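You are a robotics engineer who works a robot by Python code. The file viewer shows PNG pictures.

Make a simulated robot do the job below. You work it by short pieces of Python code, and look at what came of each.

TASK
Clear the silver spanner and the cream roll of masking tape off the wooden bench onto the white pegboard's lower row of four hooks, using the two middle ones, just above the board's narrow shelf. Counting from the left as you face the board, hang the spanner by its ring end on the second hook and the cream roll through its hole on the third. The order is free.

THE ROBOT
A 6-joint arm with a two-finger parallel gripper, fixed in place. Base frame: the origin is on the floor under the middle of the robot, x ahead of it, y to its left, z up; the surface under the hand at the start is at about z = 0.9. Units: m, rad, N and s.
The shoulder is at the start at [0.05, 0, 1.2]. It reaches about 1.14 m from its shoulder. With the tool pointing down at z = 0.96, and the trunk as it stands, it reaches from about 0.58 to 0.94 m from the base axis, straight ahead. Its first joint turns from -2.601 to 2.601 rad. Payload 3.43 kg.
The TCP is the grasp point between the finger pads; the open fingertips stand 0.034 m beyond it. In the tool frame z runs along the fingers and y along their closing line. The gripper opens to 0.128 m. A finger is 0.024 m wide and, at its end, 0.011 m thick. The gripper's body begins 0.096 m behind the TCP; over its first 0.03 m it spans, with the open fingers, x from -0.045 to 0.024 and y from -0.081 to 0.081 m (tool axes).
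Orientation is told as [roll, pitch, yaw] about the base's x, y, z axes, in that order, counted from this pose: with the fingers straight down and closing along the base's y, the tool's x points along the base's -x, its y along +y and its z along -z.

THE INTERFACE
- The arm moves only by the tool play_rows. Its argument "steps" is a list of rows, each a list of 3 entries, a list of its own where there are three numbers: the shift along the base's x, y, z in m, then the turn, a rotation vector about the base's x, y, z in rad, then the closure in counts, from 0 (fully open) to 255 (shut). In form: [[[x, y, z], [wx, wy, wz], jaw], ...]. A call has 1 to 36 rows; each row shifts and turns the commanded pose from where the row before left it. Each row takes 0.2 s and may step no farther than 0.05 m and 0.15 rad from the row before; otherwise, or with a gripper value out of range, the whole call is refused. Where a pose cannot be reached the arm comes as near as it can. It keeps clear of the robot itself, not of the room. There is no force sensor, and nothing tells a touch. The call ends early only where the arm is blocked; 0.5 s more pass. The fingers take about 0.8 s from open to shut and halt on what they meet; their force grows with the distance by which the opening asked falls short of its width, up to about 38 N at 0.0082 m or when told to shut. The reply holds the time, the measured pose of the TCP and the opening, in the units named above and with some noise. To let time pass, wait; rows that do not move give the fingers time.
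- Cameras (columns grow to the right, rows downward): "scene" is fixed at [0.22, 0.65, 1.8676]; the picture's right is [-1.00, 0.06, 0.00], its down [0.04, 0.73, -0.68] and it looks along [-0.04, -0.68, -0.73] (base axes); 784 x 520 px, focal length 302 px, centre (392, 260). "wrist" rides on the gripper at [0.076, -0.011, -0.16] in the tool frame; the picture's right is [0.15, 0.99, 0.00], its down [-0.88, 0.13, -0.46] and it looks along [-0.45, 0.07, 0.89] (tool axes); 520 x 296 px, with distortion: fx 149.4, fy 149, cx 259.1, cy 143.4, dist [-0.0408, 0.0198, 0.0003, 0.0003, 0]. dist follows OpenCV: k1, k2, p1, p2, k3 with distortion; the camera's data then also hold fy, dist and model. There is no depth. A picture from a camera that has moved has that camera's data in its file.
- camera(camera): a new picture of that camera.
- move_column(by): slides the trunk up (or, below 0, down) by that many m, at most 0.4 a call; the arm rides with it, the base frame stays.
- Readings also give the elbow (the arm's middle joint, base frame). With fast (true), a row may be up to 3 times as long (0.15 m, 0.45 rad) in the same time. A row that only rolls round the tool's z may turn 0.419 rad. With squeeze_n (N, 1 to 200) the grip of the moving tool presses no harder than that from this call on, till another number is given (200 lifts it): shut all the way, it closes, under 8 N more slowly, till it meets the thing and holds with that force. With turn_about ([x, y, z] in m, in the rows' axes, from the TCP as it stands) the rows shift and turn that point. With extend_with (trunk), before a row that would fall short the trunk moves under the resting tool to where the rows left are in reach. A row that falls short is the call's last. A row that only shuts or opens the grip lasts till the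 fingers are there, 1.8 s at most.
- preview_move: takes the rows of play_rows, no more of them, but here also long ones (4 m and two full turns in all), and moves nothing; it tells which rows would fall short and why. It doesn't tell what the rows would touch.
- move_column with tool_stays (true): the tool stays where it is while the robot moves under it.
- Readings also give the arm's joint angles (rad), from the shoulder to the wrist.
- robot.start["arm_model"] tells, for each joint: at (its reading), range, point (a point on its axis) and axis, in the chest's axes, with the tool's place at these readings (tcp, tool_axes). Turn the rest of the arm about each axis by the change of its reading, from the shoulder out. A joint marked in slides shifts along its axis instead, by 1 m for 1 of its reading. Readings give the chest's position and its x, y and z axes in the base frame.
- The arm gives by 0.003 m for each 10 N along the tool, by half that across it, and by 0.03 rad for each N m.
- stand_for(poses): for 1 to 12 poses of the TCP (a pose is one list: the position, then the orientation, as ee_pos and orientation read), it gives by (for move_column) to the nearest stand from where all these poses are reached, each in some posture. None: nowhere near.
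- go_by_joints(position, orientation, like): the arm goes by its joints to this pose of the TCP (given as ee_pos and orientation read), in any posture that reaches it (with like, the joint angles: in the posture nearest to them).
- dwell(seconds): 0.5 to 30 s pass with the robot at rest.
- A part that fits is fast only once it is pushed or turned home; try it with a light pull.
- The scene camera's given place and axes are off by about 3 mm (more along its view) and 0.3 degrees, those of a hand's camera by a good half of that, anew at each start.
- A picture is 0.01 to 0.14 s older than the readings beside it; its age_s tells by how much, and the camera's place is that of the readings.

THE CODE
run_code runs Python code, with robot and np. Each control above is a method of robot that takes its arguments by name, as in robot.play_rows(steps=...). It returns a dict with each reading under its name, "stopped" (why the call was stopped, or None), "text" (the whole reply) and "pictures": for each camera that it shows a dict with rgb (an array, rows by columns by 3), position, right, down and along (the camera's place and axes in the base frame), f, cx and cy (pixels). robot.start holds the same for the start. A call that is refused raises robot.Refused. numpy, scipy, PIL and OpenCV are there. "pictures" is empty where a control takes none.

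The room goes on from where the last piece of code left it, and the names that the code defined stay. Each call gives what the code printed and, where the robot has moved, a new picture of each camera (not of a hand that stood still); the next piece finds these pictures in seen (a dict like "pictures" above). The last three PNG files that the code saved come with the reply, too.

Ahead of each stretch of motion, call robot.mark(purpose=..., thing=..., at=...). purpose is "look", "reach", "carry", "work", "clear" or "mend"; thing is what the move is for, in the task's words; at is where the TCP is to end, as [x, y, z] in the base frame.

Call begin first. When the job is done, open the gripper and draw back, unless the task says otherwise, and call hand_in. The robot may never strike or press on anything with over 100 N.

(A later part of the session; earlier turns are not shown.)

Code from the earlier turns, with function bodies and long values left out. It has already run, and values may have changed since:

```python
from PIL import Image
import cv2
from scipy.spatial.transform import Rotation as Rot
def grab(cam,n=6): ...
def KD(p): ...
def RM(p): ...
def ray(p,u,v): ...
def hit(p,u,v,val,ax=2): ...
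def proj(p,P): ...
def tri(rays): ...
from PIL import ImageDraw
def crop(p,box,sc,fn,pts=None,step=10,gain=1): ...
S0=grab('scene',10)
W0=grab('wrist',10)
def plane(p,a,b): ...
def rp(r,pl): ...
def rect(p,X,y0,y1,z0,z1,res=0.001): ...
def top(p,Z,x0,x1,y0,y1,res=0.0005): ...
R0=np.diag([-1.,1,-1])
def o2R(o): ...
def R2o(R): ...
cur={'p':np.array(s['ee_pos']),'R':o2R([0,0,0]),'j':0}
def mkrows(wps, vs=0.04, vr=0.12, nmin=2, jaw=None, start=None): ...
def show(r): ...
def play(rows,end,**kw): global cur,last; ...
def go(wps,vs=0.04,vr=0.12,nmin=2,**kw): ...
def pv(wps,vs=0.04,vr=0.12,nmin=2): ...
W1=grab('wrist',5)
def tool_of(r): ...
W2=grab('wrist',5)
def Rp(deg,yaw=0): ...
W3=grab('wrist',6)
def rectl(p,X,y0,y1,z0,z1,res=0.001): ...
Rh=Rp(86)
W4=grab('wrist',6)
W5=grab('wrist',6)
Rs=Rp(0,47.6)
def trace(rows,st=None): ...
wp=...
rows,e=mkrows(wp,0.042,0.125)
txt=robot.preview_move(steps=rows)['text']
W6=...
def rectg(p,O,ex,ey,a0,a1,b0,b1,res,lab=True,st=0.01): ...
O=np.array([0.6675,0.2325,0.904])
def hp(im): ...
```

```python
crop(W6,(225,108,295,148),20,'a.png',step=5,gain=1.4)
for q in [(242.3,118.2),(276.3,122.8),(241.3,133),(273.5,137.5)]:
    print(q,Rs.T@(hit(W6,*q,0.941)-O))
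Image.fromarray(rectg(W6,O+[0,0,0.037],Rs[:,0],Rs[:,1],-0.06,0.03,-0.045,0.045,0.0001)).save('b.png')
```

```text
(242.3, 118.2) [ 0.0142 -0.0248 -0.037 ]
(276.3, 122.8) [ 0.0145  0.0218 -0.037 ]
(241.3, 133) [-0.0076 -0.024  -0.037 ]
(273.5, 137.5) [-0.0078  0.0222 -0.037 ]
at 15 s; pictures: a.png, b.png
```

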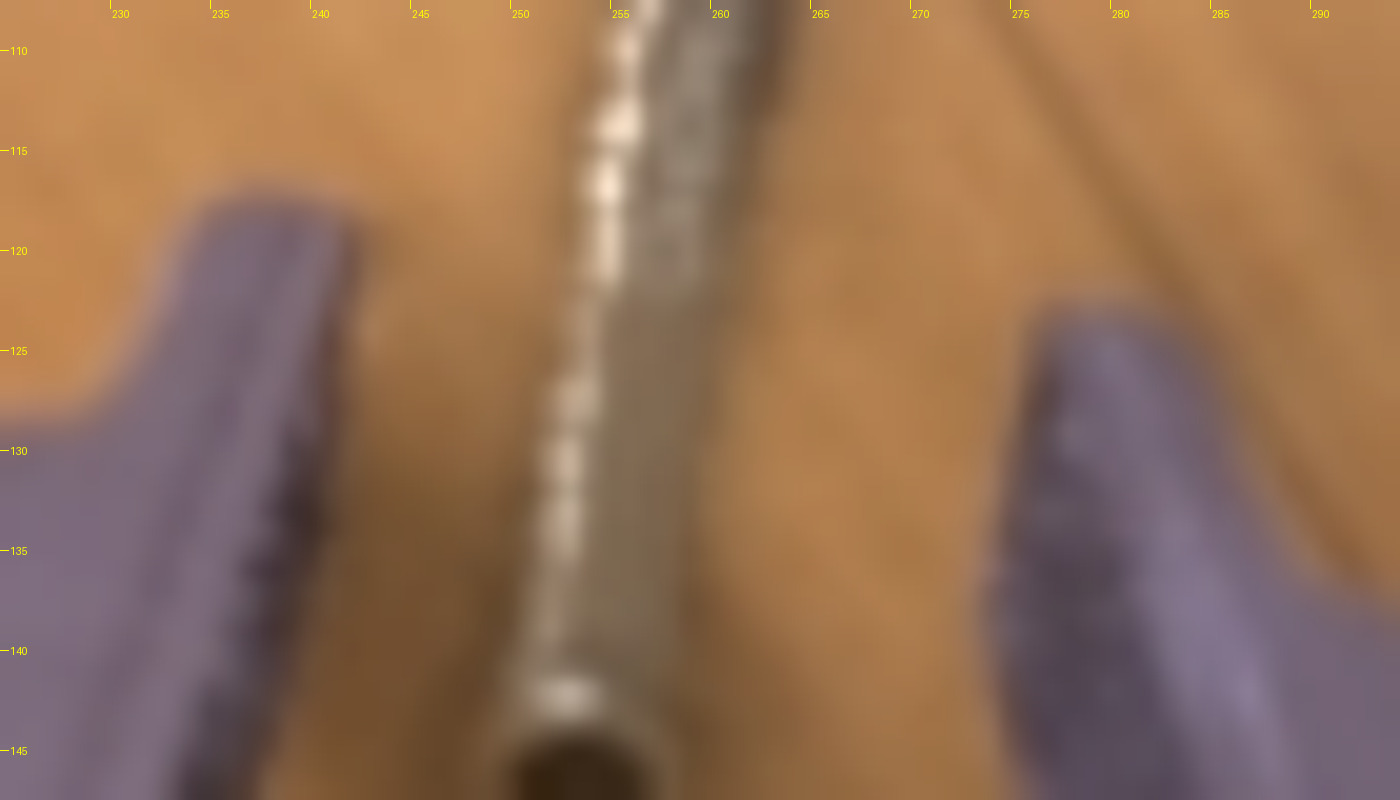

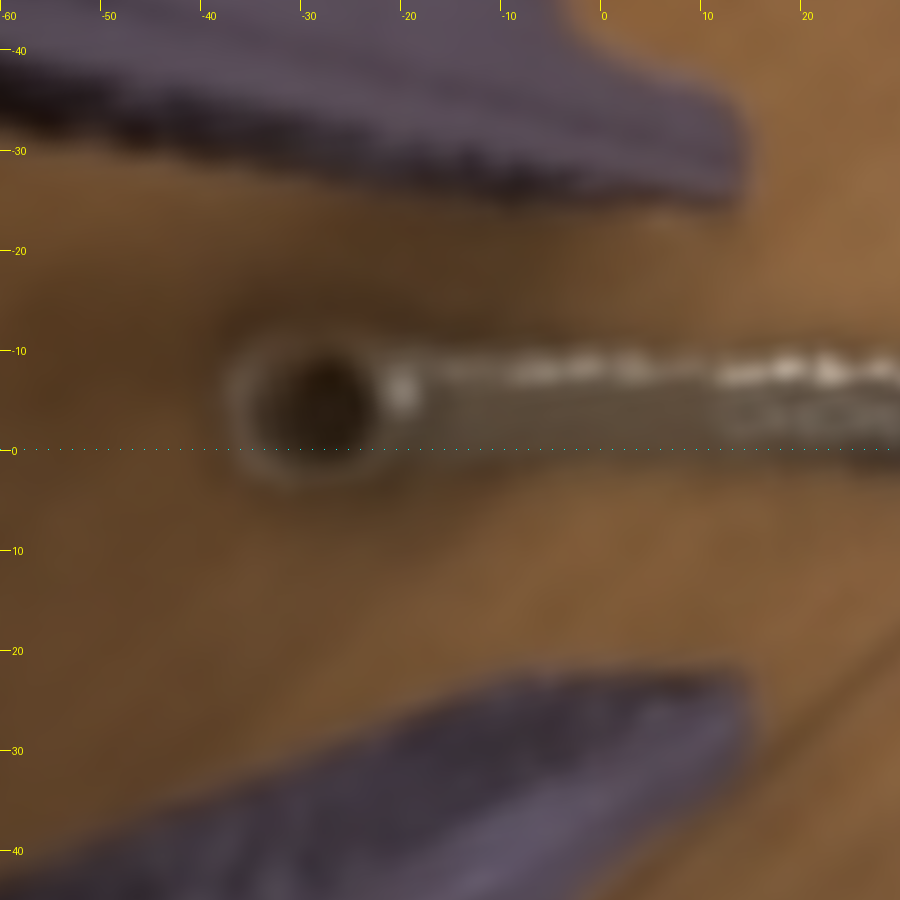

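```python
Rs2=Rp(0,46.9)
g=np.array([0.6675,0.2325,0.935])-0.0011*Rs[:,1]
go([(g,Rs2,185)],vs=0.016)
W7=grab('wrist',8); S7=grab('scene',6)
print(W7['position'])
O2=np.array([g[0],g[1],0.904])
Image.fromarray(rectg(W7,O2,Rs2[:,0],Rs2[:,1],-0.07,0.125,-0.035,0.035,0.000125)).save('a.png')
crop(W7,(225,108,295,178),16,'b.png',step=5,gain=1.5)
crop(S7,(205,340,285,400),14,'c.png',step=5,gain=1.3)
```

```text
5 rows
{'t': 16.8, 'stopped': None, 'ee_pos': [0.6668, 0.2313, 0.9358], 'orientation': [0.0, 0.0, 0.822], 'opening': 0.0354, 'joint angles': [-0.36, 1.543, 0.0, 0.14, 0.0, -1.543, -0.463], 'chest position': [-0.0, 0.0002, 1.1992]}
err [-0.0015 -0.0005  0.0008] [0.     0.     0.0034]
[0.6232 0.1681 1.095 ]
at 17 s; pictures: scene, wrist, a.png, b.png, c.png
```

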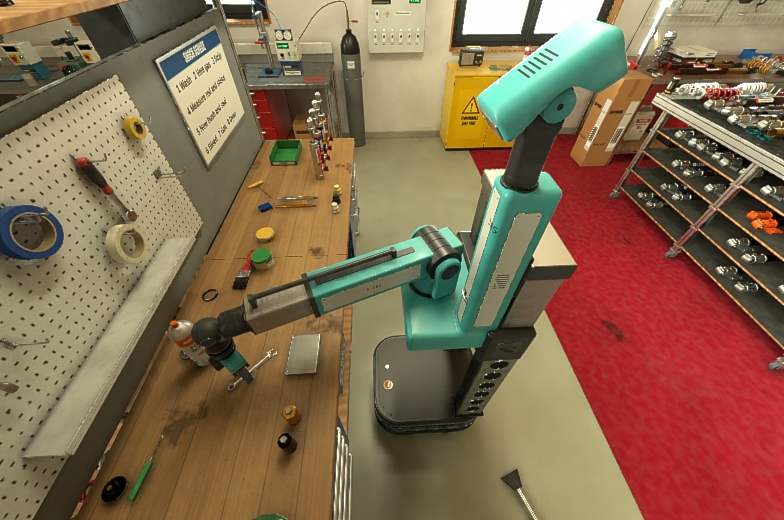

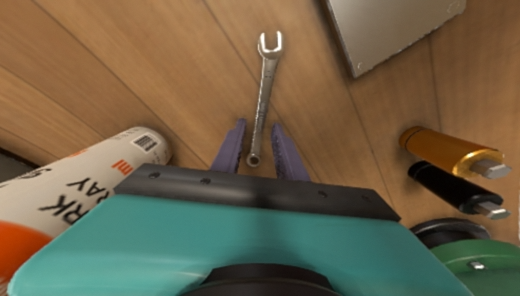

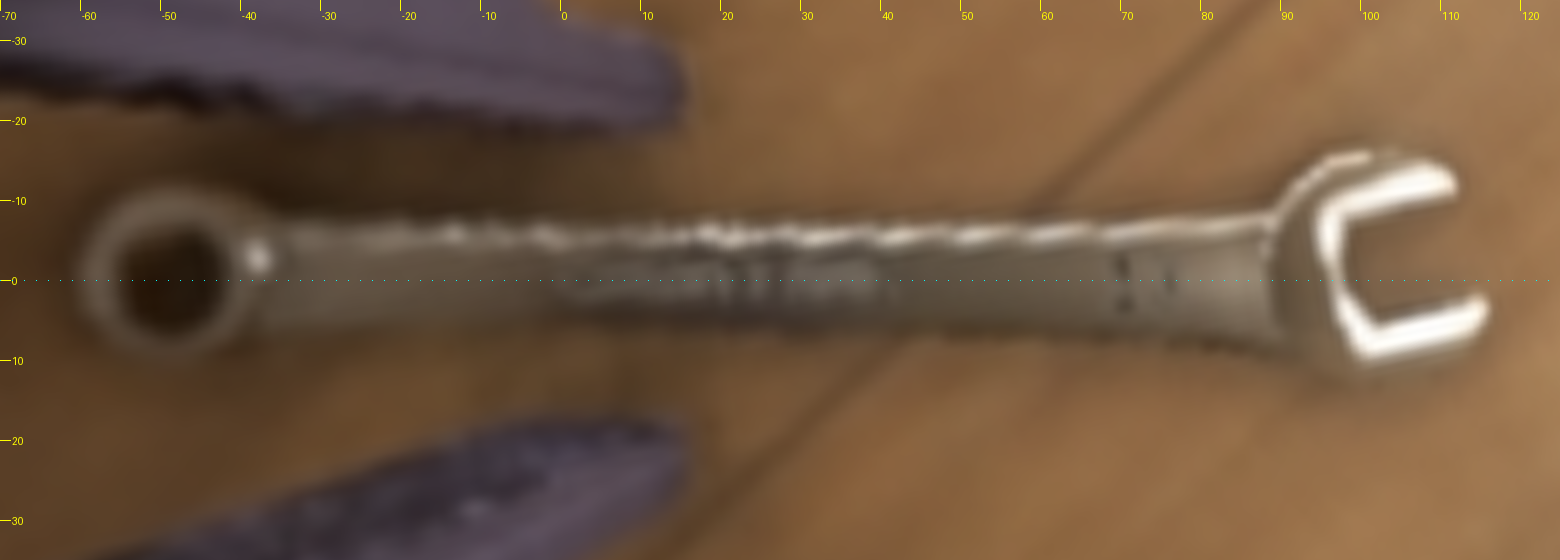

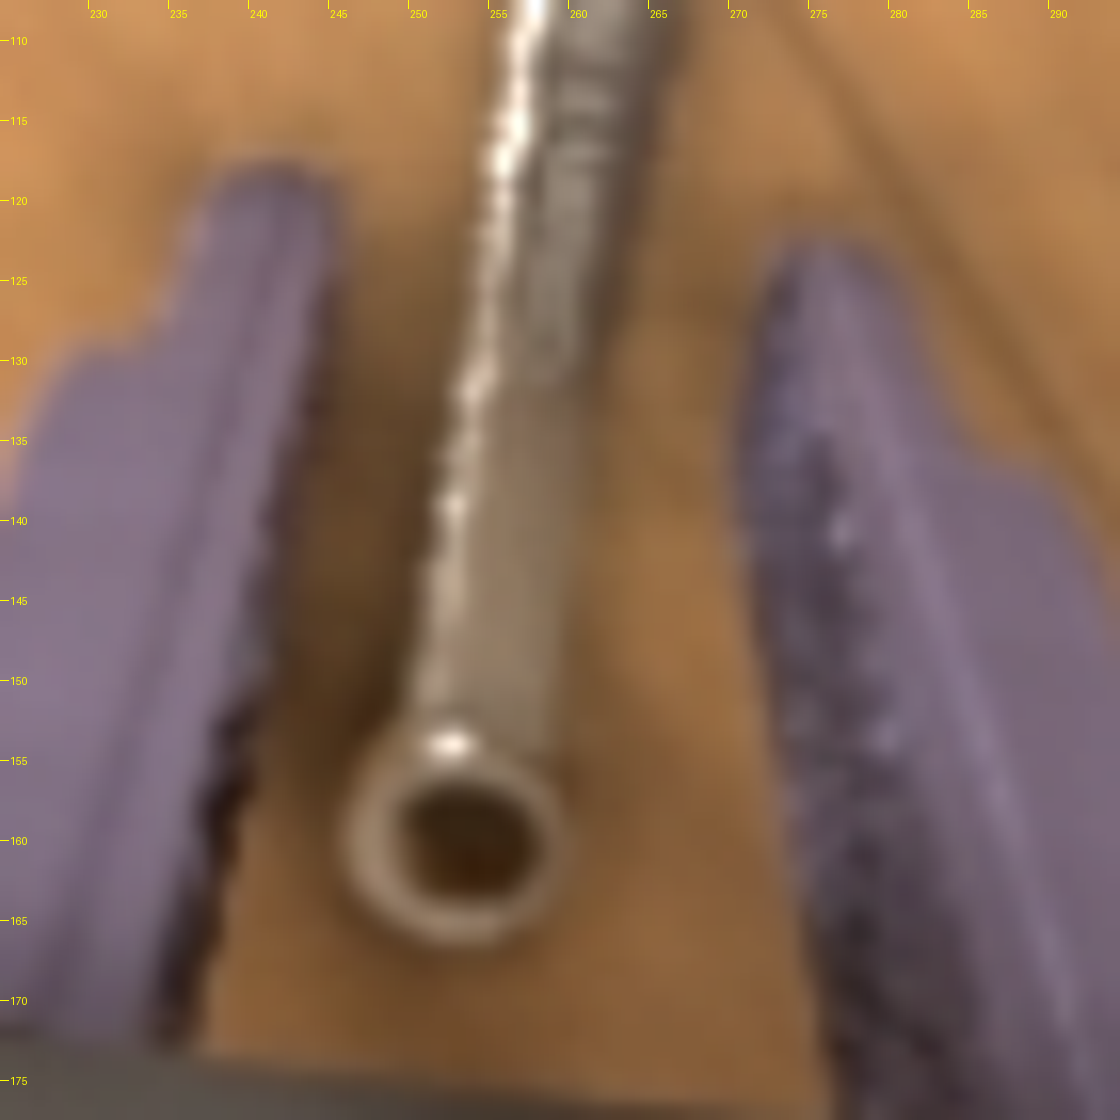

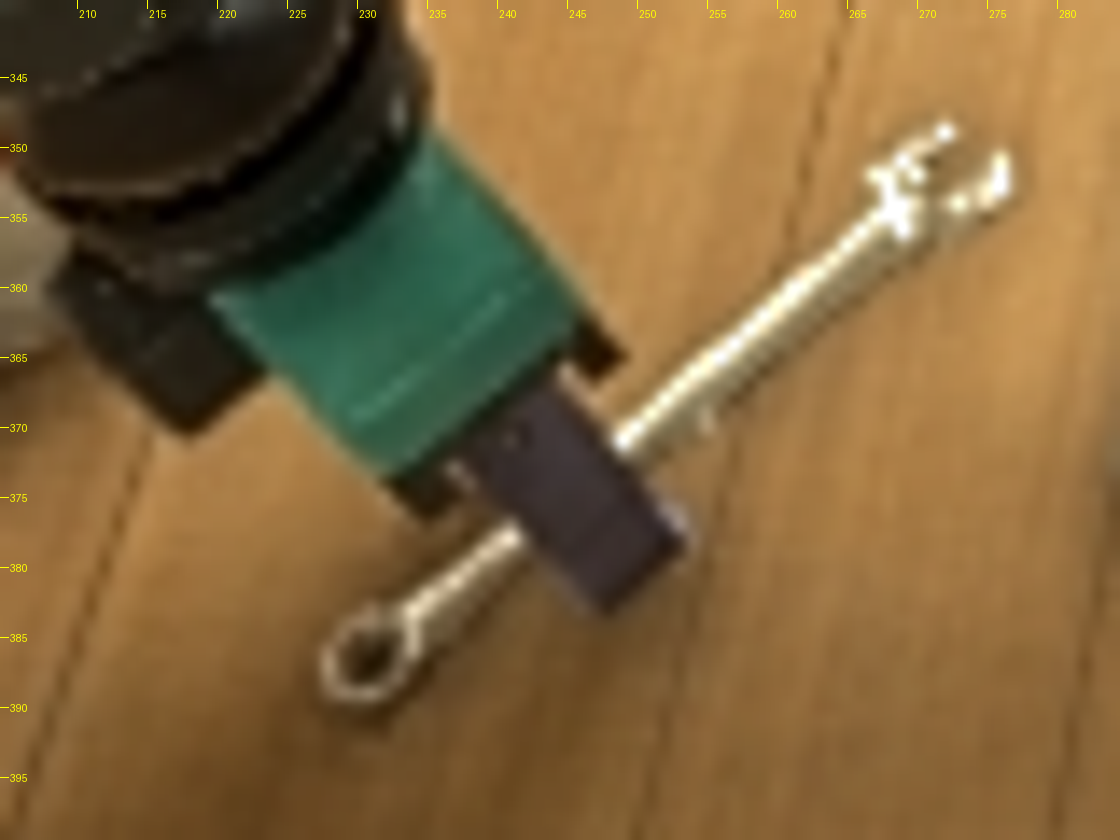

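```python
e=dict(cur);e['p']=cur['p']+[0,0,-0.0004];e['j']=255
play([[[0,0,-0.0004],[0,0,0],200],[[0,0,0],[0,0,0],255]],e,squeeze_n=200)
W8=grab('wrist',8); S8=grab('scene',6)
print(W8['position'])
Image.fromarray(np.vstack([rectg(p,O2,Rs2[:,0],Rs2[:,1],-0.07,0.125,-0.025,0.025,0.000125) for p in (W7,W8)])).save('a.png')
crop(W8,(225,108,295,178),16,'b.png',step=5,gain=1.5)
crop(S8,(205,340,285,400),14,'c.png',step=5,gain=1.3)
```

```text
{'t': 17.8, 'stopped': None, 'ee_pos': [0.6664, 0.232, 0.9341], 'orientation': [0.0, 0.0, 0.822], 'opening': 0.0121, 'joint angles': [-0.36, 1.541, 0.0, 0.14, 0.0, -1.541, -0.463], 'chest position': [0.0001, 0.0002, 1.1992]}
err [-0.0019  0.0002 -0.0005] [0.     0.     0.0034]
[0.6237 0.1683 1.0934]
at 18 s; pictures: scene, wrist, a.png, b.png, c.png
```

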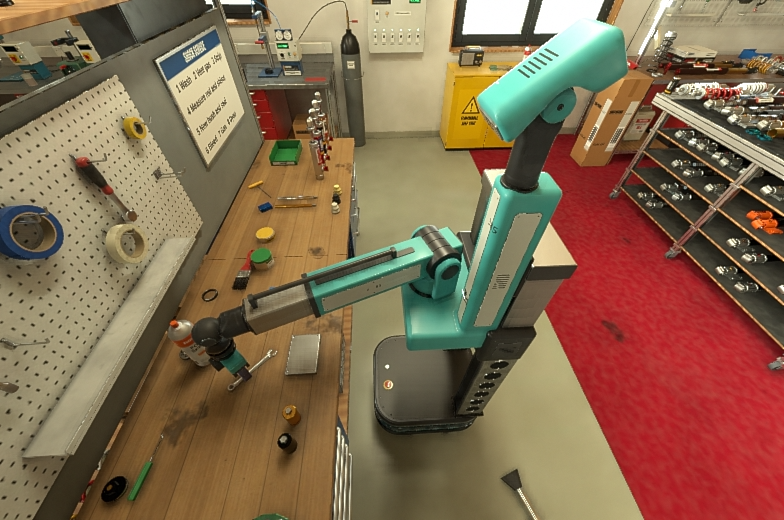

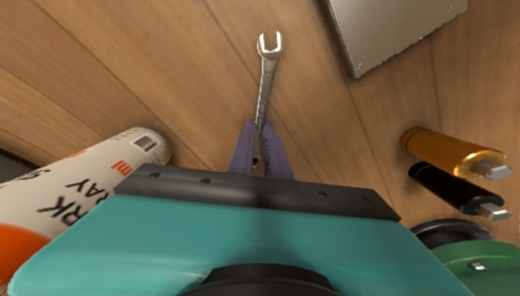

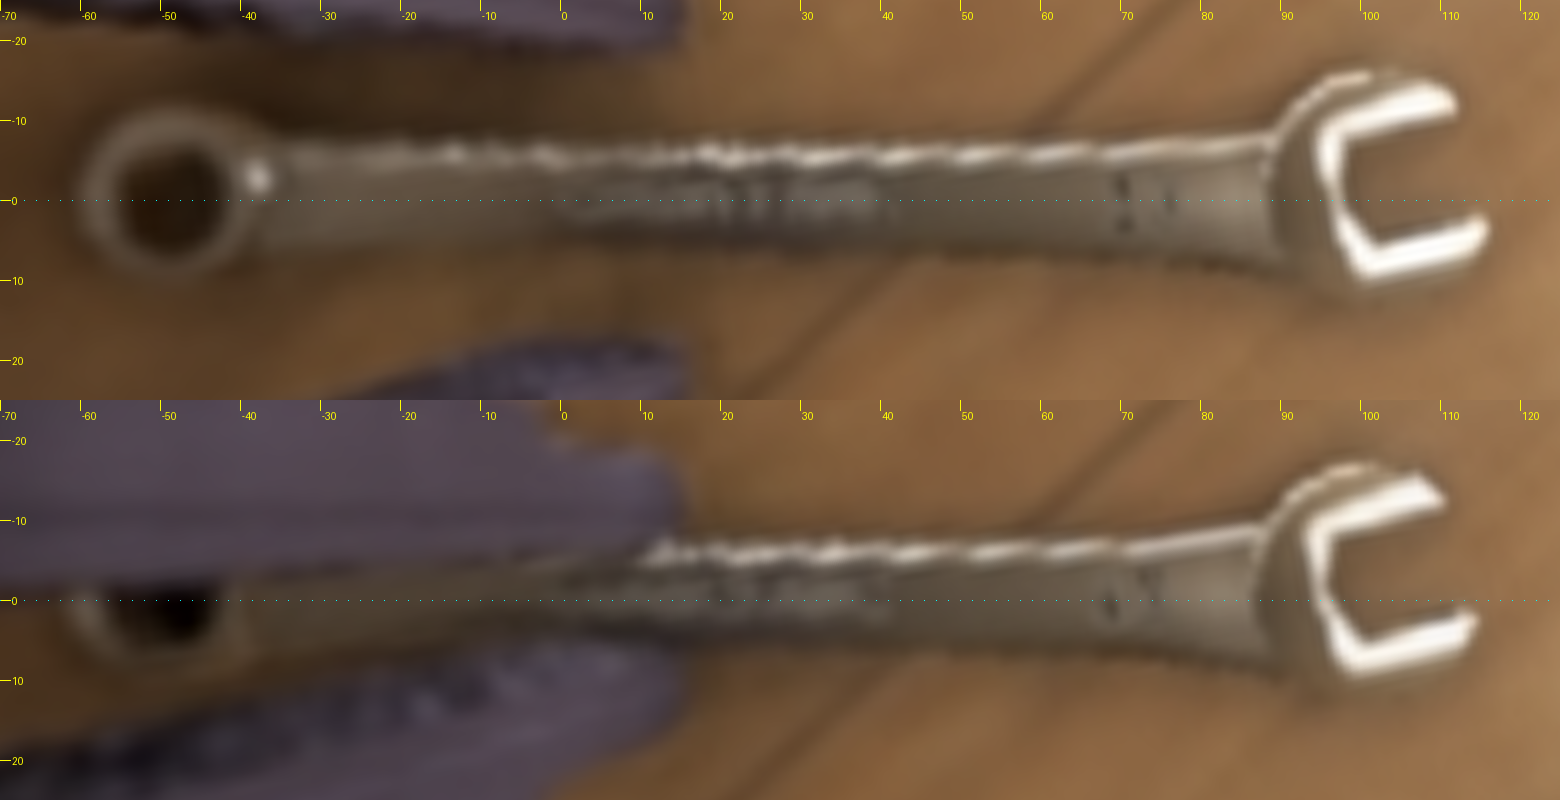

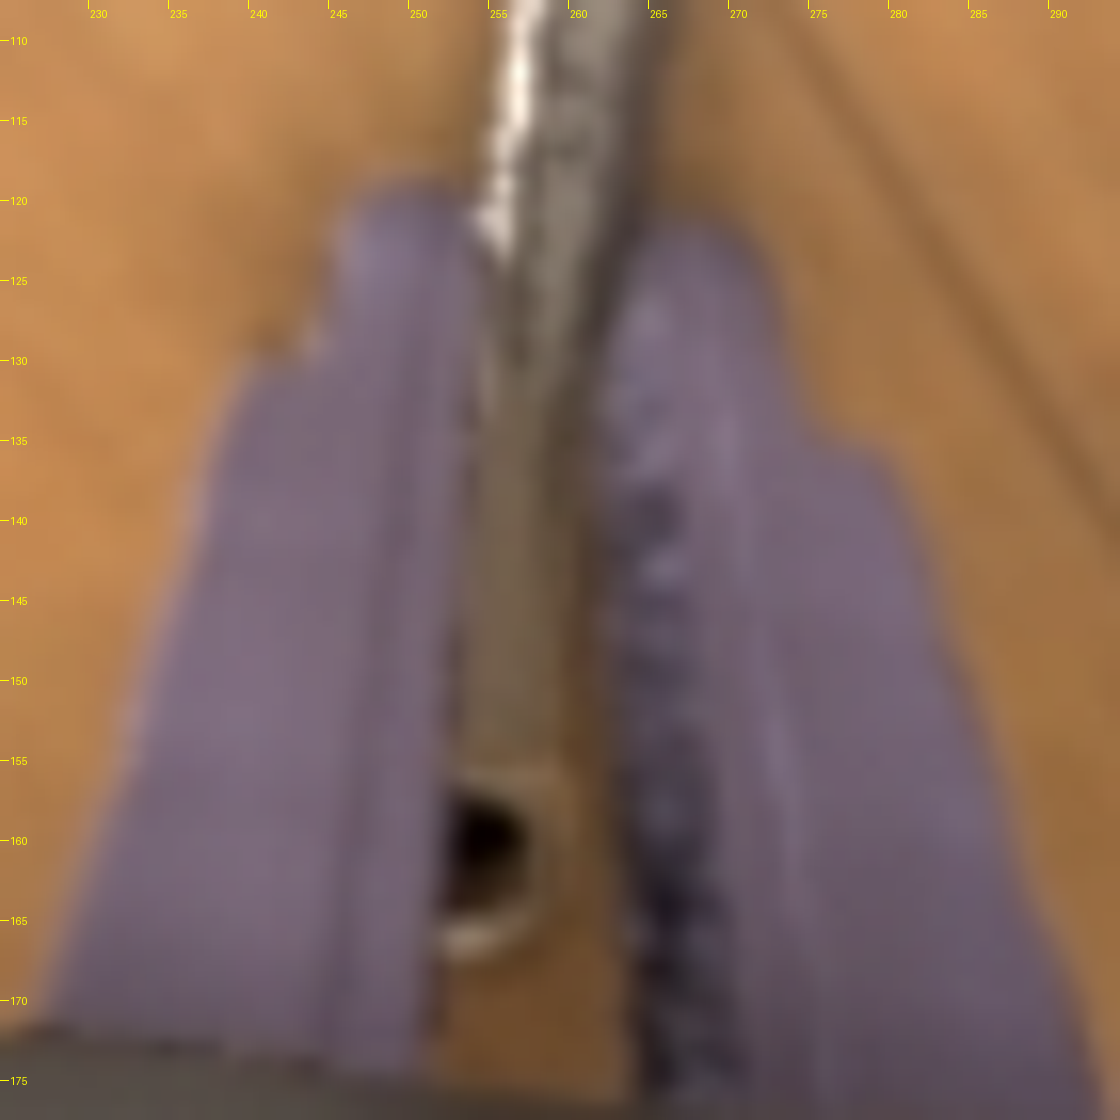

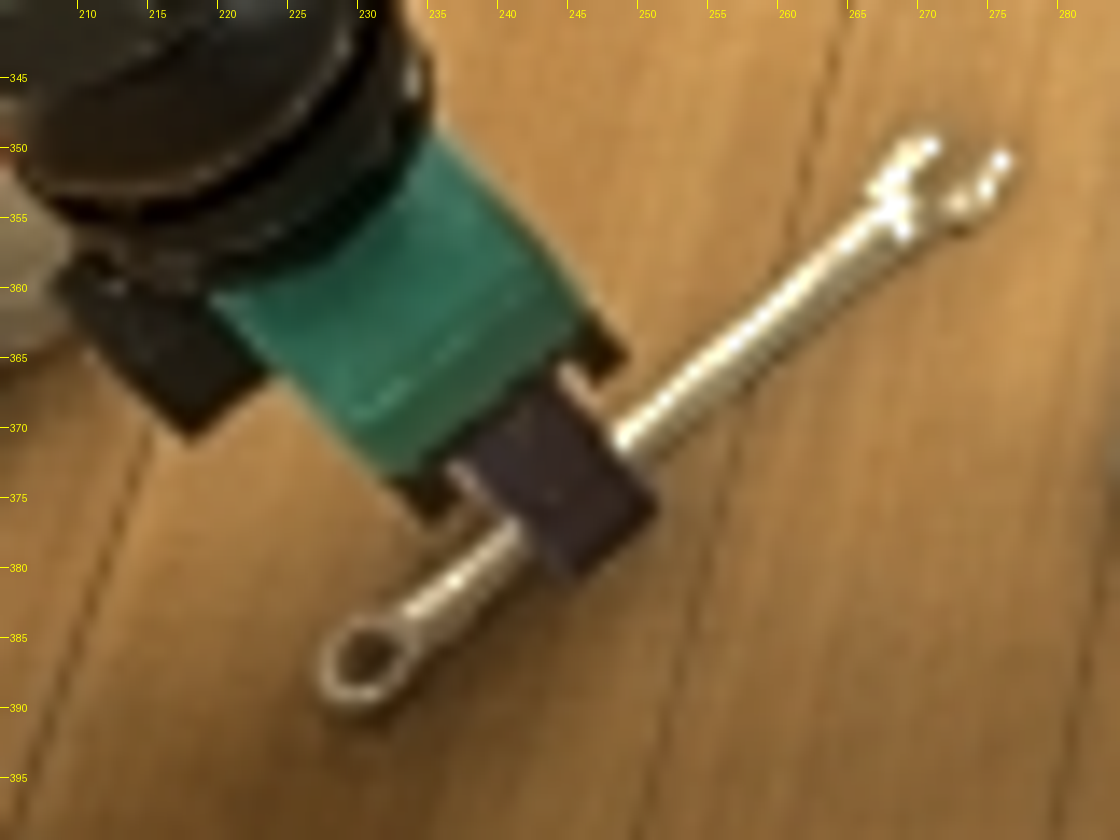

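```python
# lines along y: intersect in the xz plane
def xzline(p,q):
    o,d=ray(p,*q);return o[[0,2]],d[[0,2]]/np.linalg.norm(d[[0,2]])
def xzint(L):
    A=np.zeros((2,2));b=np.zeros(2)
    for o,d in L:
        M=np.eye(2)-np.outer(d,d);A+=M;b+=M@o
    X=np.linalg.solve(A,b);return X,[round(float((X-o)[0]*d[1]-(X-o)[1]*d[0]),4) for o,d in L]
print('lip',xzint([xzline(W3,(402,17.8)),xzline(W3,(486,27.5)),xzline(W4,(492,26.5)),xzline(W4,(390,14.3)),xzline(S0,(82.5,421)),xzline(S0,(113,368.5)),xzline(W0,(485.5,244.5))]))
print('junc',xzint([xzline(W3,(400,38.5)),xzline(W4,(400,46.8)),xzline(S0,(57,402)),xzline(W0,(470,271))]))
for q in [(22,456.3),(30,456.8),(40,456),(50,455),(60,455),(66,454.5),(65,451),(73.5,454)]: print(q,hit(S0,*q,0.470,1))
for q in [(165,238),(175,237.5),(188,237.5),(192,235),(195,238.5)]: print(q,hit(S0,*q,-0.178,1))
crop(S0,(10,420,90,470),16,'a.png',step=5,gain=1.3)
crop(S0,(150,222,210,262),20,'b.png',step=5,gain=1.2)
for W,q,zc in [(W7,(252.9,160.3),1.095),(W8,(252.9,161.0),1.0942)]:
    o,d=ray(W,*q);P=d*(0.908-zc)/d[2];print('ring top rel cam in tool axes',Rp(0,47.1).T@P, RM(W).T@P)
```

```text
lip (array([0.8784, 1.1509]), [0.0012, 0.0012, -0.0007, -0.0008, 0.0002, 0.0007, -0.0017])
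junc (array([0.9731, 1.138 ]), [0.0017, 0.0004, 0.0011, -0.0031])
(22, 456.3) [0.9852 0.47   1.1255]
(30, 456.8) [0.9759 0.47   1.1174]
(40, 456) [0.955  0.47   1.1184]
(50, 455) [0.9327 0.47   1.1209]
(60, 455) [0.9166 0.47   1.1156]
(66, 454.5) [0.9038 0.47   1.1163]
(65, 451) [0.8851 0.47   1.1437]
(73.5, 454) [0.8885 0.47   1.1163]
(165, 238) [ 0.9674 -0.178   1.149 ]
(175, 237.5) [ 0.933  -0.178   1.1495]
(188, 237.5) [ 0.8897 -0.178   1.1471]
(192, 235) [ 0.8709 -0.178   1.1579]
(195, 238.5) [ 0.8684 -0.178   1.1411]
ring top rel cam in tool axes [-0.1235  0.0088  0.187 ] [-0.0092  0.0253  0.2226]
ring top rel cam in tool axes [-0.1246  0.0091  0.1862] [-0.0092  0.0263  0.2225]
at 18 s; pictures: a.png, b.png
```

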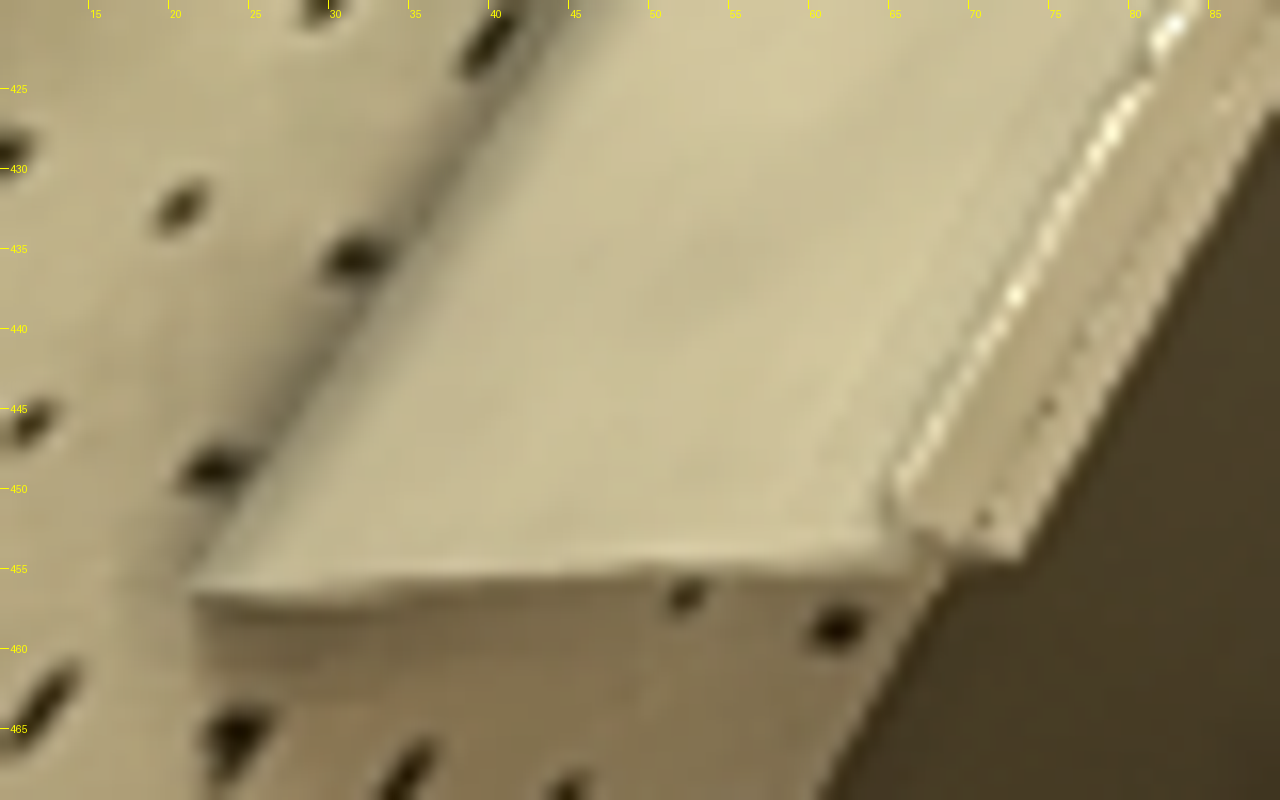

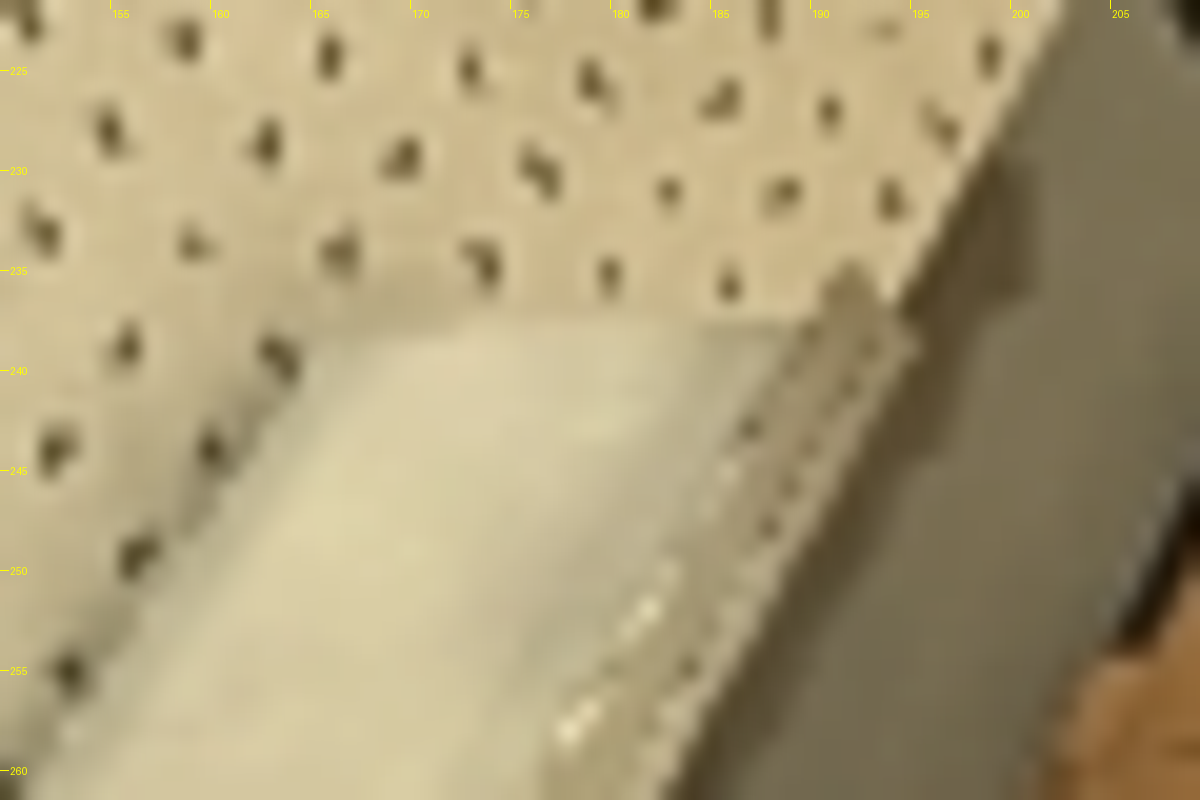

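```python
def wirepts(base=(0.968,1.303),corner=(0.8972,1.3055),tip=(0.8896,1.3222),rb=0.005):
    b,c,t=map(np.array,(base,corner,tip));u=(b-c)/np.linalg.norm(b-c);v=(t-c)/np.linalg.norm(t-c)
    k=rb*np.tan((np.pi-np.arccos(u@v))/2);a0=c+k*v;a1=c+k*u
    s_=np.linspace(0,1,12)[:,None]
    return np.vstack([np.linspace(t,a0,40),(1-s_)**2*a0+2*s_*(1-s_)*c+s_**2*a1,np.linspace(a1,b,150)])
def clear2(c,tilt,WP,rin=0.0065,rout=0.0103,th=0.008,rw=0.0024):
    t=np.radians(tilt);z=np.array([np.cos(t),-np.sin(t)]);x=np.array([-np.sin(t),-np.cos(t)])
    a=(WP-c)@x;b=(WP-c)@z
    def box(a0,a1,h): return (np.hypot(np.maximum(0,np.maximum(a0-a,a-a1)),np.maximum(0,abs(b)-h))-rw).min()
    return box(-rout,-rin,th/2),min(box(rin,rout,th/2),box(rout,0.16,0.0025))
WP=wirepts()
for i in [0,10,20,30,39,45,51,60,70,90,130]:
    out=[]
    for tilt in [60,50,45,40,35,30,25,15,5]:
        t=np.radians(tilt);x=np.array([-np.sin(t),-np.cos(t)])
        best=max((min(clear2(WP[i]+o*x,tilt,WP)),o) for o in np.arange(-0.004,0.004,0.0002))
        out.append('%d:%.1f(%.1f)'%(tilt,best[0]*1e3,best[1]*1e3))
    print(WP[i],' '.join(out))
```

```text
[0.8896 1.3222] 60:3.9(0.2) 50:3.4(0.6) 45:3.1(1.0) 40:2.8(1.2) 35:2.5(1.6) 30:2.1(2.0) 25:1.7(2.4) 15:0.7(3.4) 5:-0.8(3.8)
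[0.8912 1.3186] 60:3.7(0.0) 50:2.9(0.2) 45:2.5(0.2) 40:2.0(0.4) 35:1.5(0.6) 30:1.1(0.6) 25:0.6(1.0) 15:-0.5(1.4) 5:-1.6(2.2)
[0.8928 1.3151] 60:3.7(0.0) 50:2.8(0.0) 45:2.3(0.0) 40:1.7(0.0) 35:1.2(0.0) 30:0.6(0.0) 25:-0.1(0.0) 15:-1.3(0.0) 5:-2.4(3.8)
[0.8945 1.3115] 60:3.6(0.0) 50:2.8(0.0) 45:2.4(-0.2) 40:1.9(-0.2) 35:1.3(-0.2) 30:0.9(-0.4) 25:0.2(-0.4) 15:-0.9(-0.8) 5:-2.2(-1.0)
[0.8959 1.3083] 60:1.7(-2.4) 50:2.6(-1.2) 45:2.9(-0.8) 40:2.6(-1.0) 35:2.1(-1.2) 30:1.7(-1.4) 25:1.2(-1.6) 15:0.0(-2.2) 5:-1.3(-2.8)
[0.8975 1.3063] 60:0.3(-3.4) 50:1.4(-2.4) 45:1.9(-2.0) 40:2.4(-1.6) 35:2.7(-1.2) 30:2.4(-1.6) 25:2.0(-2.0) 15:1.0(-2.8) 5:-0.3(-3.6)
[0.9003 1.3054] 60:-1.0(-2.6) 50:0.3(-2.0) 45:0.9(-1.8) 40:1.4(-1.6) 35:1.9(-1.2) 30:2.4(-1.0) 25:2.8(-0.8) 15:2.3(-1.6) 5:1.4(-2.6)
[0.9039 1.3053] 60:-1.9(-0.8) 50:-0.6(-0.6) 45:-0.1(-0.6) 40:0.6(-0.4) 35:1.1(-0.4) 30:1.6(-0.2) 25:2.1(-0.2) 15:3.0(0.0) 5:3.5(-0.4)
[0.9085 1.3051] 60:-2.3(-0.2) 50:-1.0(0.0) 45:-0.4(0.0) 40:0.3(0.0) 35:0.9(0.0) 30:1.5(0.0) 25:2.0(0.0) 15:3.0(0.0) 5:3.9(0.0)
[0.9176 1.3048] 60:-2.3(-0.2) 50:-1.0(0.0) 45:-0.4(0.0) 40:0.3(0.0) 35:0.9(0.0) 30:1.5(0.0) 25:2.0(0.0) 15:3.0(0.0) 5:3.9(0.0)
[0.9357 1.3041] 60:-2.3(-0.2) 50:-1.0(0.0) 45:-0.4(0.0) 40:0.3(0.0) 35:0.9(0.0) 30:1.5(0.0) 25:2.0(0.0) 15:3.0(0.0) 5:3.9(0.0)
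at 18 s; pictures: none, as the robot has not moved
```

```python
from scipy.optimize import least_squares
from scipy import ndimage as ndi
XB=0.972
def holes(p,y0=-0.39,y1=0.62,z0=1.155,z1=1.56,res=0.001):
    im=rect(p,XB,y0,y1,z0,z1,res).astype(np.float32);g=im.mean(2)
    bg=ndi.median_filter(g[::3,::3],9);bg=cv2.resize(bg,(g.shape[1],g.shape[0]))
    d=(bg-g)/np.maximum(bg,1);ds=cv2.GaussianBlur(d,(0,0),1.8)
    mx=(ds==ndi.maximum_filter(ds,13))&(ds>0.15)&(bg>85)
    out=[]
    yy,xx=np.mgrid[-11:12,-11:12];rr=np.hypot(xx,yy)
    for v,u in zip(*np.nonzero(mx)):
        if v<12 or u<12 or v>g.shape[0]-13 or u>g.shape[1]-13: continue
        w=d[v-11:v+12,u-11:u+12];ann=w[(rr>9)&(rr<11.5)]
        c=im[v-11:v+12,u-11:u+12][(rr>9)&(rr<11.5)].mean(0)
        if ann.std()>0.05 or abs(ann.mean())>0.06 or c[2]>c[0] or c[2]<0.6*c[0]: continue
        w=np.maximum(w-0.35*w[rr<8].max(),0)*(rr<9)
        P=np.array([XB,y1-(u+(w*xx).sum()/w.sum())*res,z1-(v+(w*yy).sum()/w.sum())*res])
        uv=proj(p,P)[0]
        if 4<uv[0]<p['rgb'].shape[1]-4 and 4<uv[1]<p['rgb'].shape[0]-4: out.append([P[1],P[2],uv[0],uv[1]])
    return np.array(out)
H={k:holes(p) for k,p in dict(W3=W3,W4=W4,W5=W5,S0=S0).items()}
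print({k:len(v) for k,v in H.items()})
lat=np.array([0.3095,0.02515,1.295,0.02515])
def idx(h,off=(0,0)): return np.c_[np.round((h[:,0]-off[0]-lat[0])/lat[1]),np.round((h[:,1]-off[1]-lat[2])/lat[3])].astype(int)
for k,h in H.items():
    ij=idx(h,(0,0.004 if k=='S0' else 0))
    a=np.polyfit(ij[:,0],h[:,0],1);b=np.polyfit(ij[:,1],h[:,1],1)
    print(k,a*1e3,b*1e3,np.std(h[:,0]-np.polyval(a,ij[:,0]))*1e3,np.std(h[:,1]-np.polyval(b,ij[:,1]))*1e3)
```

```text
{'W3': 316, 'W4': 209, 'W5': 201, 'S0': 300}
W3 [ 25.1182 309.1138] [  25.1086 1296.6478] 0.7453479516360549 0.5984680144150584
W4 [ 25.2257 310.4239] [  25.2476 1295.263 ] 0.7326276360327605 0.6054794806452225
W5 [ 25.0607 307.7914] [  25.0527 1294.975 ] 0.7797473589681536 0.7639871322040154
S0 [ 25.4752 310.1533] [  25.3663 1298.9611] 0.6063489245396242 0.6203768247571092
at 18 s; pictures: none, as the robot has not moved
```

```python
def lineat(p,x,ya,yb,Z=0.899):
    im=rectg(p,[0,0,Z],[0,1,0],[1,0,0],ya,yb,x-0.015,x+0.015,0.00025,lab=False).astype(float).mean(2)
    pr=np.median(im/np.maximum(1,np.median(im,0)),1);xs=np.arange(x-0.015,x+0.015,0.00025)[:len(pr)]
    f=lambda q:q[0]+q[1]*(xs-x)-q[2]*np.exp(-.5*((xs-q[3])/q[4])**2)-pr
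    r=least_squares(f,[1,0,.2,xs[np.argmin(pr)],0.0015],x_scale=[1,1,1,.001,.001]);return r.x[3],r.x[2]
Image.fromarray(np.vstack([np.hstack([top(p,0.899,0.42,0.95,-0.2,0.5,0.0014) for p in q]) for q in [(S0,W0,W1),(W2,W6,W7)]])).save('a.png')
for nm,p in dict(S0=S0,W0=W0,W1=W1,W2=W2,W6=W6,W7=W7,W8=W8).items():
    print(nm,p['position'],[np.round(lineat(p,x,0.07,0.12),4) for x in (0.498,0.635,0.772)])
```

```text
S0 [0.22   0.65   1.8676] [array([0.5069, 0.014 ]), array([0.6354, 0.1987]), array([0.7736, 0.1799])]
W0 [ 0.7063 -0.2682  1.2739] [array([0.483, 0.   ]), array([0.6341, 0.1681]), array([0.7715, 0.1524])]
W1 [ 0.6815 -0.0283  1.153 ] [array([0.483, 0.   ]), array([0.6346, 0.1957]), array([0.7711, 0.1747])]
W2 [ 0.683  -0.0231  1.0975] [array([0.483, 0.   ]), array([0.635 , 0.1976]), array([0.7721, 0.1514])]
W6 [0.6234 0.1674 1.1354] [array([0.483, 0.   ]), array([0.6353, 0.1502]), array([0.7729, 0.1834])]
W7 [0.6232 0.1681 1.095 ] [array([0.483, 0.   ]), array([0.6346, 0.1623]), array([0.772 , 0.1919])]
W8 [0.6237 0.1683 1.0934] [array([0.483, 0.   ]), array([0.6205, 1.0645]), array([0.7719, 0.1932])]
at 18 s; pictures: a.png
```

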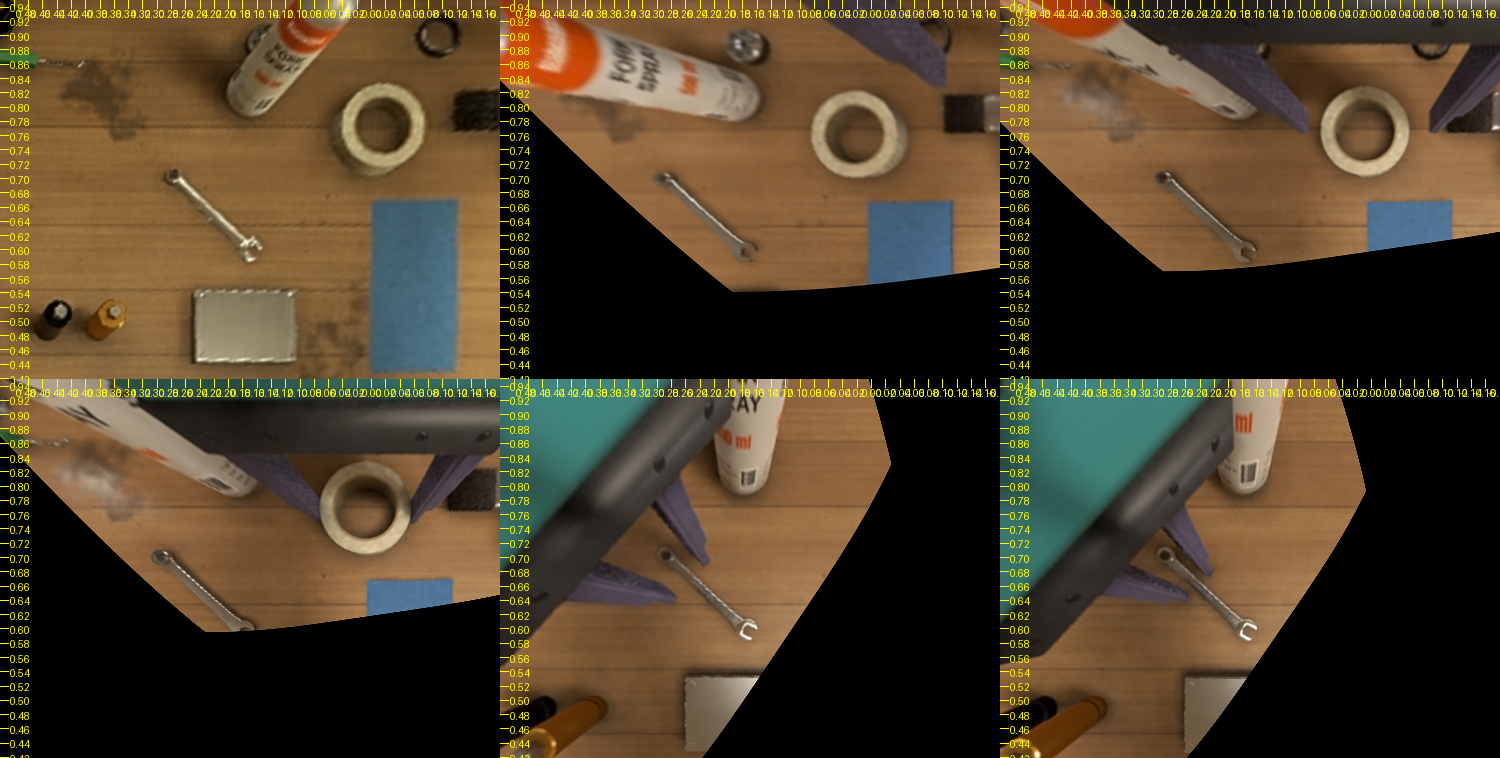

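```python
def RT(tilt,phi): return Rot.from_euler('y',-(90-tilt),degrees=True).as_matrix()@Rot.from_euler('z',phi,degrees=True).as_matrix()@R0
ringT=np.array([-0.0485,-0.0034,0.0311])
def RP(ring,tilt,phi):
    R=RT(tilt,phi);return (np.array(ring)-R@ringT,R)
tip=np.array([0.8896,0.3105,1.3222])
so=tip-0.019*RT(58,30)[:,2];print(so,RP(so,58,30)[0])
wp=[(cur['p']+[0.001,0.001,0.045],Rs2),RP([0.755,0.295,1.17],76,39),RP([0.83,0.308,1.32],61,31),RP(so,58,30)]
rows,e=mkrows(wp,0.038,0.12)
txt=robot.preview_move(steps=rows)['text'];print(txt,len(rows))
for p,R,j in trace(rows):
    pts=[p+R@np.array(q) for q in [(-.06,0,.034),(0.115,0,.034),(-.045,.09,-.096),(-.045,-.09,-.096),(.11,-.011,-.14)]]
    dc=min(np.hypot(max(0,np.hypot(q[0]-.829,q[1]-.15)-.035),max(0,q[2]-1.12)) for q in pts)
    print(p,pts[0],pts[1],round(dc,3))
# check the later threading poses too
rows2,e2=mkrows([RP([0.896,0.3105,1.308],45,30),RP([0.925,0.3105,1.304],8,30),RP([0.925,0.3105,1.304],3,0)],0.04,0.14,start=e)
print(len(rows+rows2),robot.preview_move(steps=(rows+rows2)[:36])['text'])
```

```text
[0.8795 0.3105 1.3383] [0.826  0.2892 1.3415]
every row is in reach 14
[0.6685 0.2319 0.9497] [0.7095 0.2757 0.9157] [0.5899 0.1479 0.9157] 0.048
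[0.6693 0.2328 0.9797] [0.7103 0.2766 0.9458] [0.5907 0.1488 0.9457] 0.048
[0.6719 0.2356 1.017 ] [0.7153 0.2785 0.9849] [0.5929 0.1536 0.9794] 0.05
[0.6768 0.241  1.0542] [0.7226 0.283  1.0241] [0.5976 0.161  1.013 ] 0.064
[0.6837 0.248  1.0911] [0.7316 0.2889 1.0631] [0.6043 0.17   1.0464] 0.095
[0.692  0.2555 1.1276] [0.742  0.2953 1.1018] [0.6127 0.1795 1.0793] 0.131
[0.7013 0.2626 1.1635] [0.7533 0.3012 1.14  ] [0.6224 0.1886 1.1116] 0.136
[0.7112 0.2683 1.1987] [0.7653 0.3057 1.1779] [0.633  0.1967 1.1428] 0.145
[0.7234 0.2736 1.2371] [0.7799 0.3095 1.2203] [0.6468 0.2052 1.1752] 0.165
[0.739  0.2786 1.2755] [0.7975 0.3128 1.2628] [0.6644 0.2134 1.2079] 0.167
[0.7581 0.283  1.3079] [0.8184 0.3155 1.2995] [0.686  0.2211 1.2349] 0.17
[0.7814 0.2864 1.3287] [0.843  0.3172 1.3243] [0.7121 0.2274 1.2507] 0.168
[0.8097 0.2884 1.3385] [0.8717 0.3187 1.3362] [0.7423 0.2304 1.2581] 0.161
[0.826  0.2892 1.3415] [0.8881 0.3192 1.3402] [0.7595 0.2317 1.2599] 0.157
26 every row is in reach
at 18 s; pictures: scene, wrist
```

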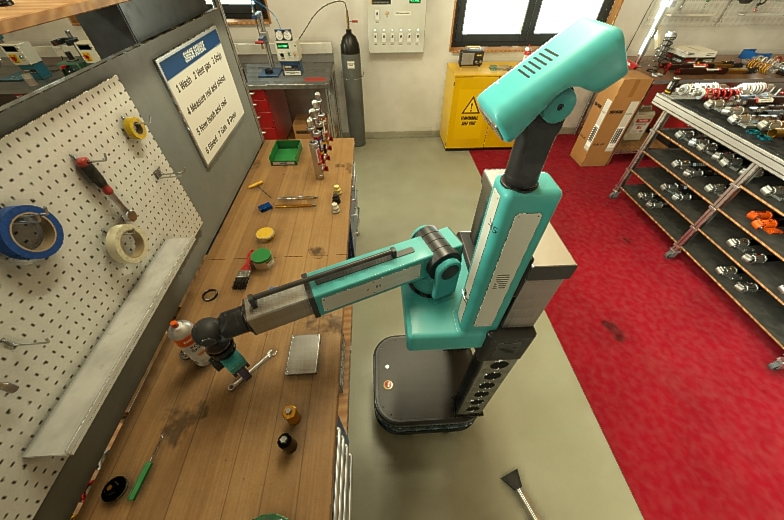

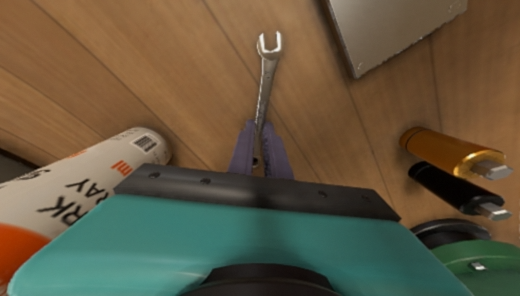

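```python
robot.mark(purpose='carry',thing='silver spanner',at=RP([0.925,0.3105,1.303],3,0)[0].round(3).tolist())
play(rows,e)
W9=grab('wrist',10); S9=grab('scene',10)
print(W9['position'])
crop(W9,(225,108,295,178),16,'a.png',step=5,gain=1.2)
crop(S9,(0,305,100,375),14,'b.png',step=5,gain=1.3)
Image.fromarray(np.hstack([np.array(Image.fromarray(p['rgb'][20:180,235:295]).resize((480,1280),Image.BICUBIC)) for p in (W8,W9)])).save('c.png')
```

```text
{'t': 21.1, 'stopped': None, 'ee_pos': [0.8243, 0.2886, 1.3407], 'orientation': [-0.307, -0.474, 0.6], 'opening': 0.0121, 'joint angles': [-0.421, 2.03, 0.0, 0.269, -0.222, -1.515, -0.15], 'chest position': [-0.0, 0.0003, 1.1992]}
err [-0.0017 -0.0006 -0.0008] [-0.0046  0.0002  0.0004]
[0.6898 0.2409 1.4445]
at 21 s; pictures: scene, wrist, a.png, b.png, c.png
```

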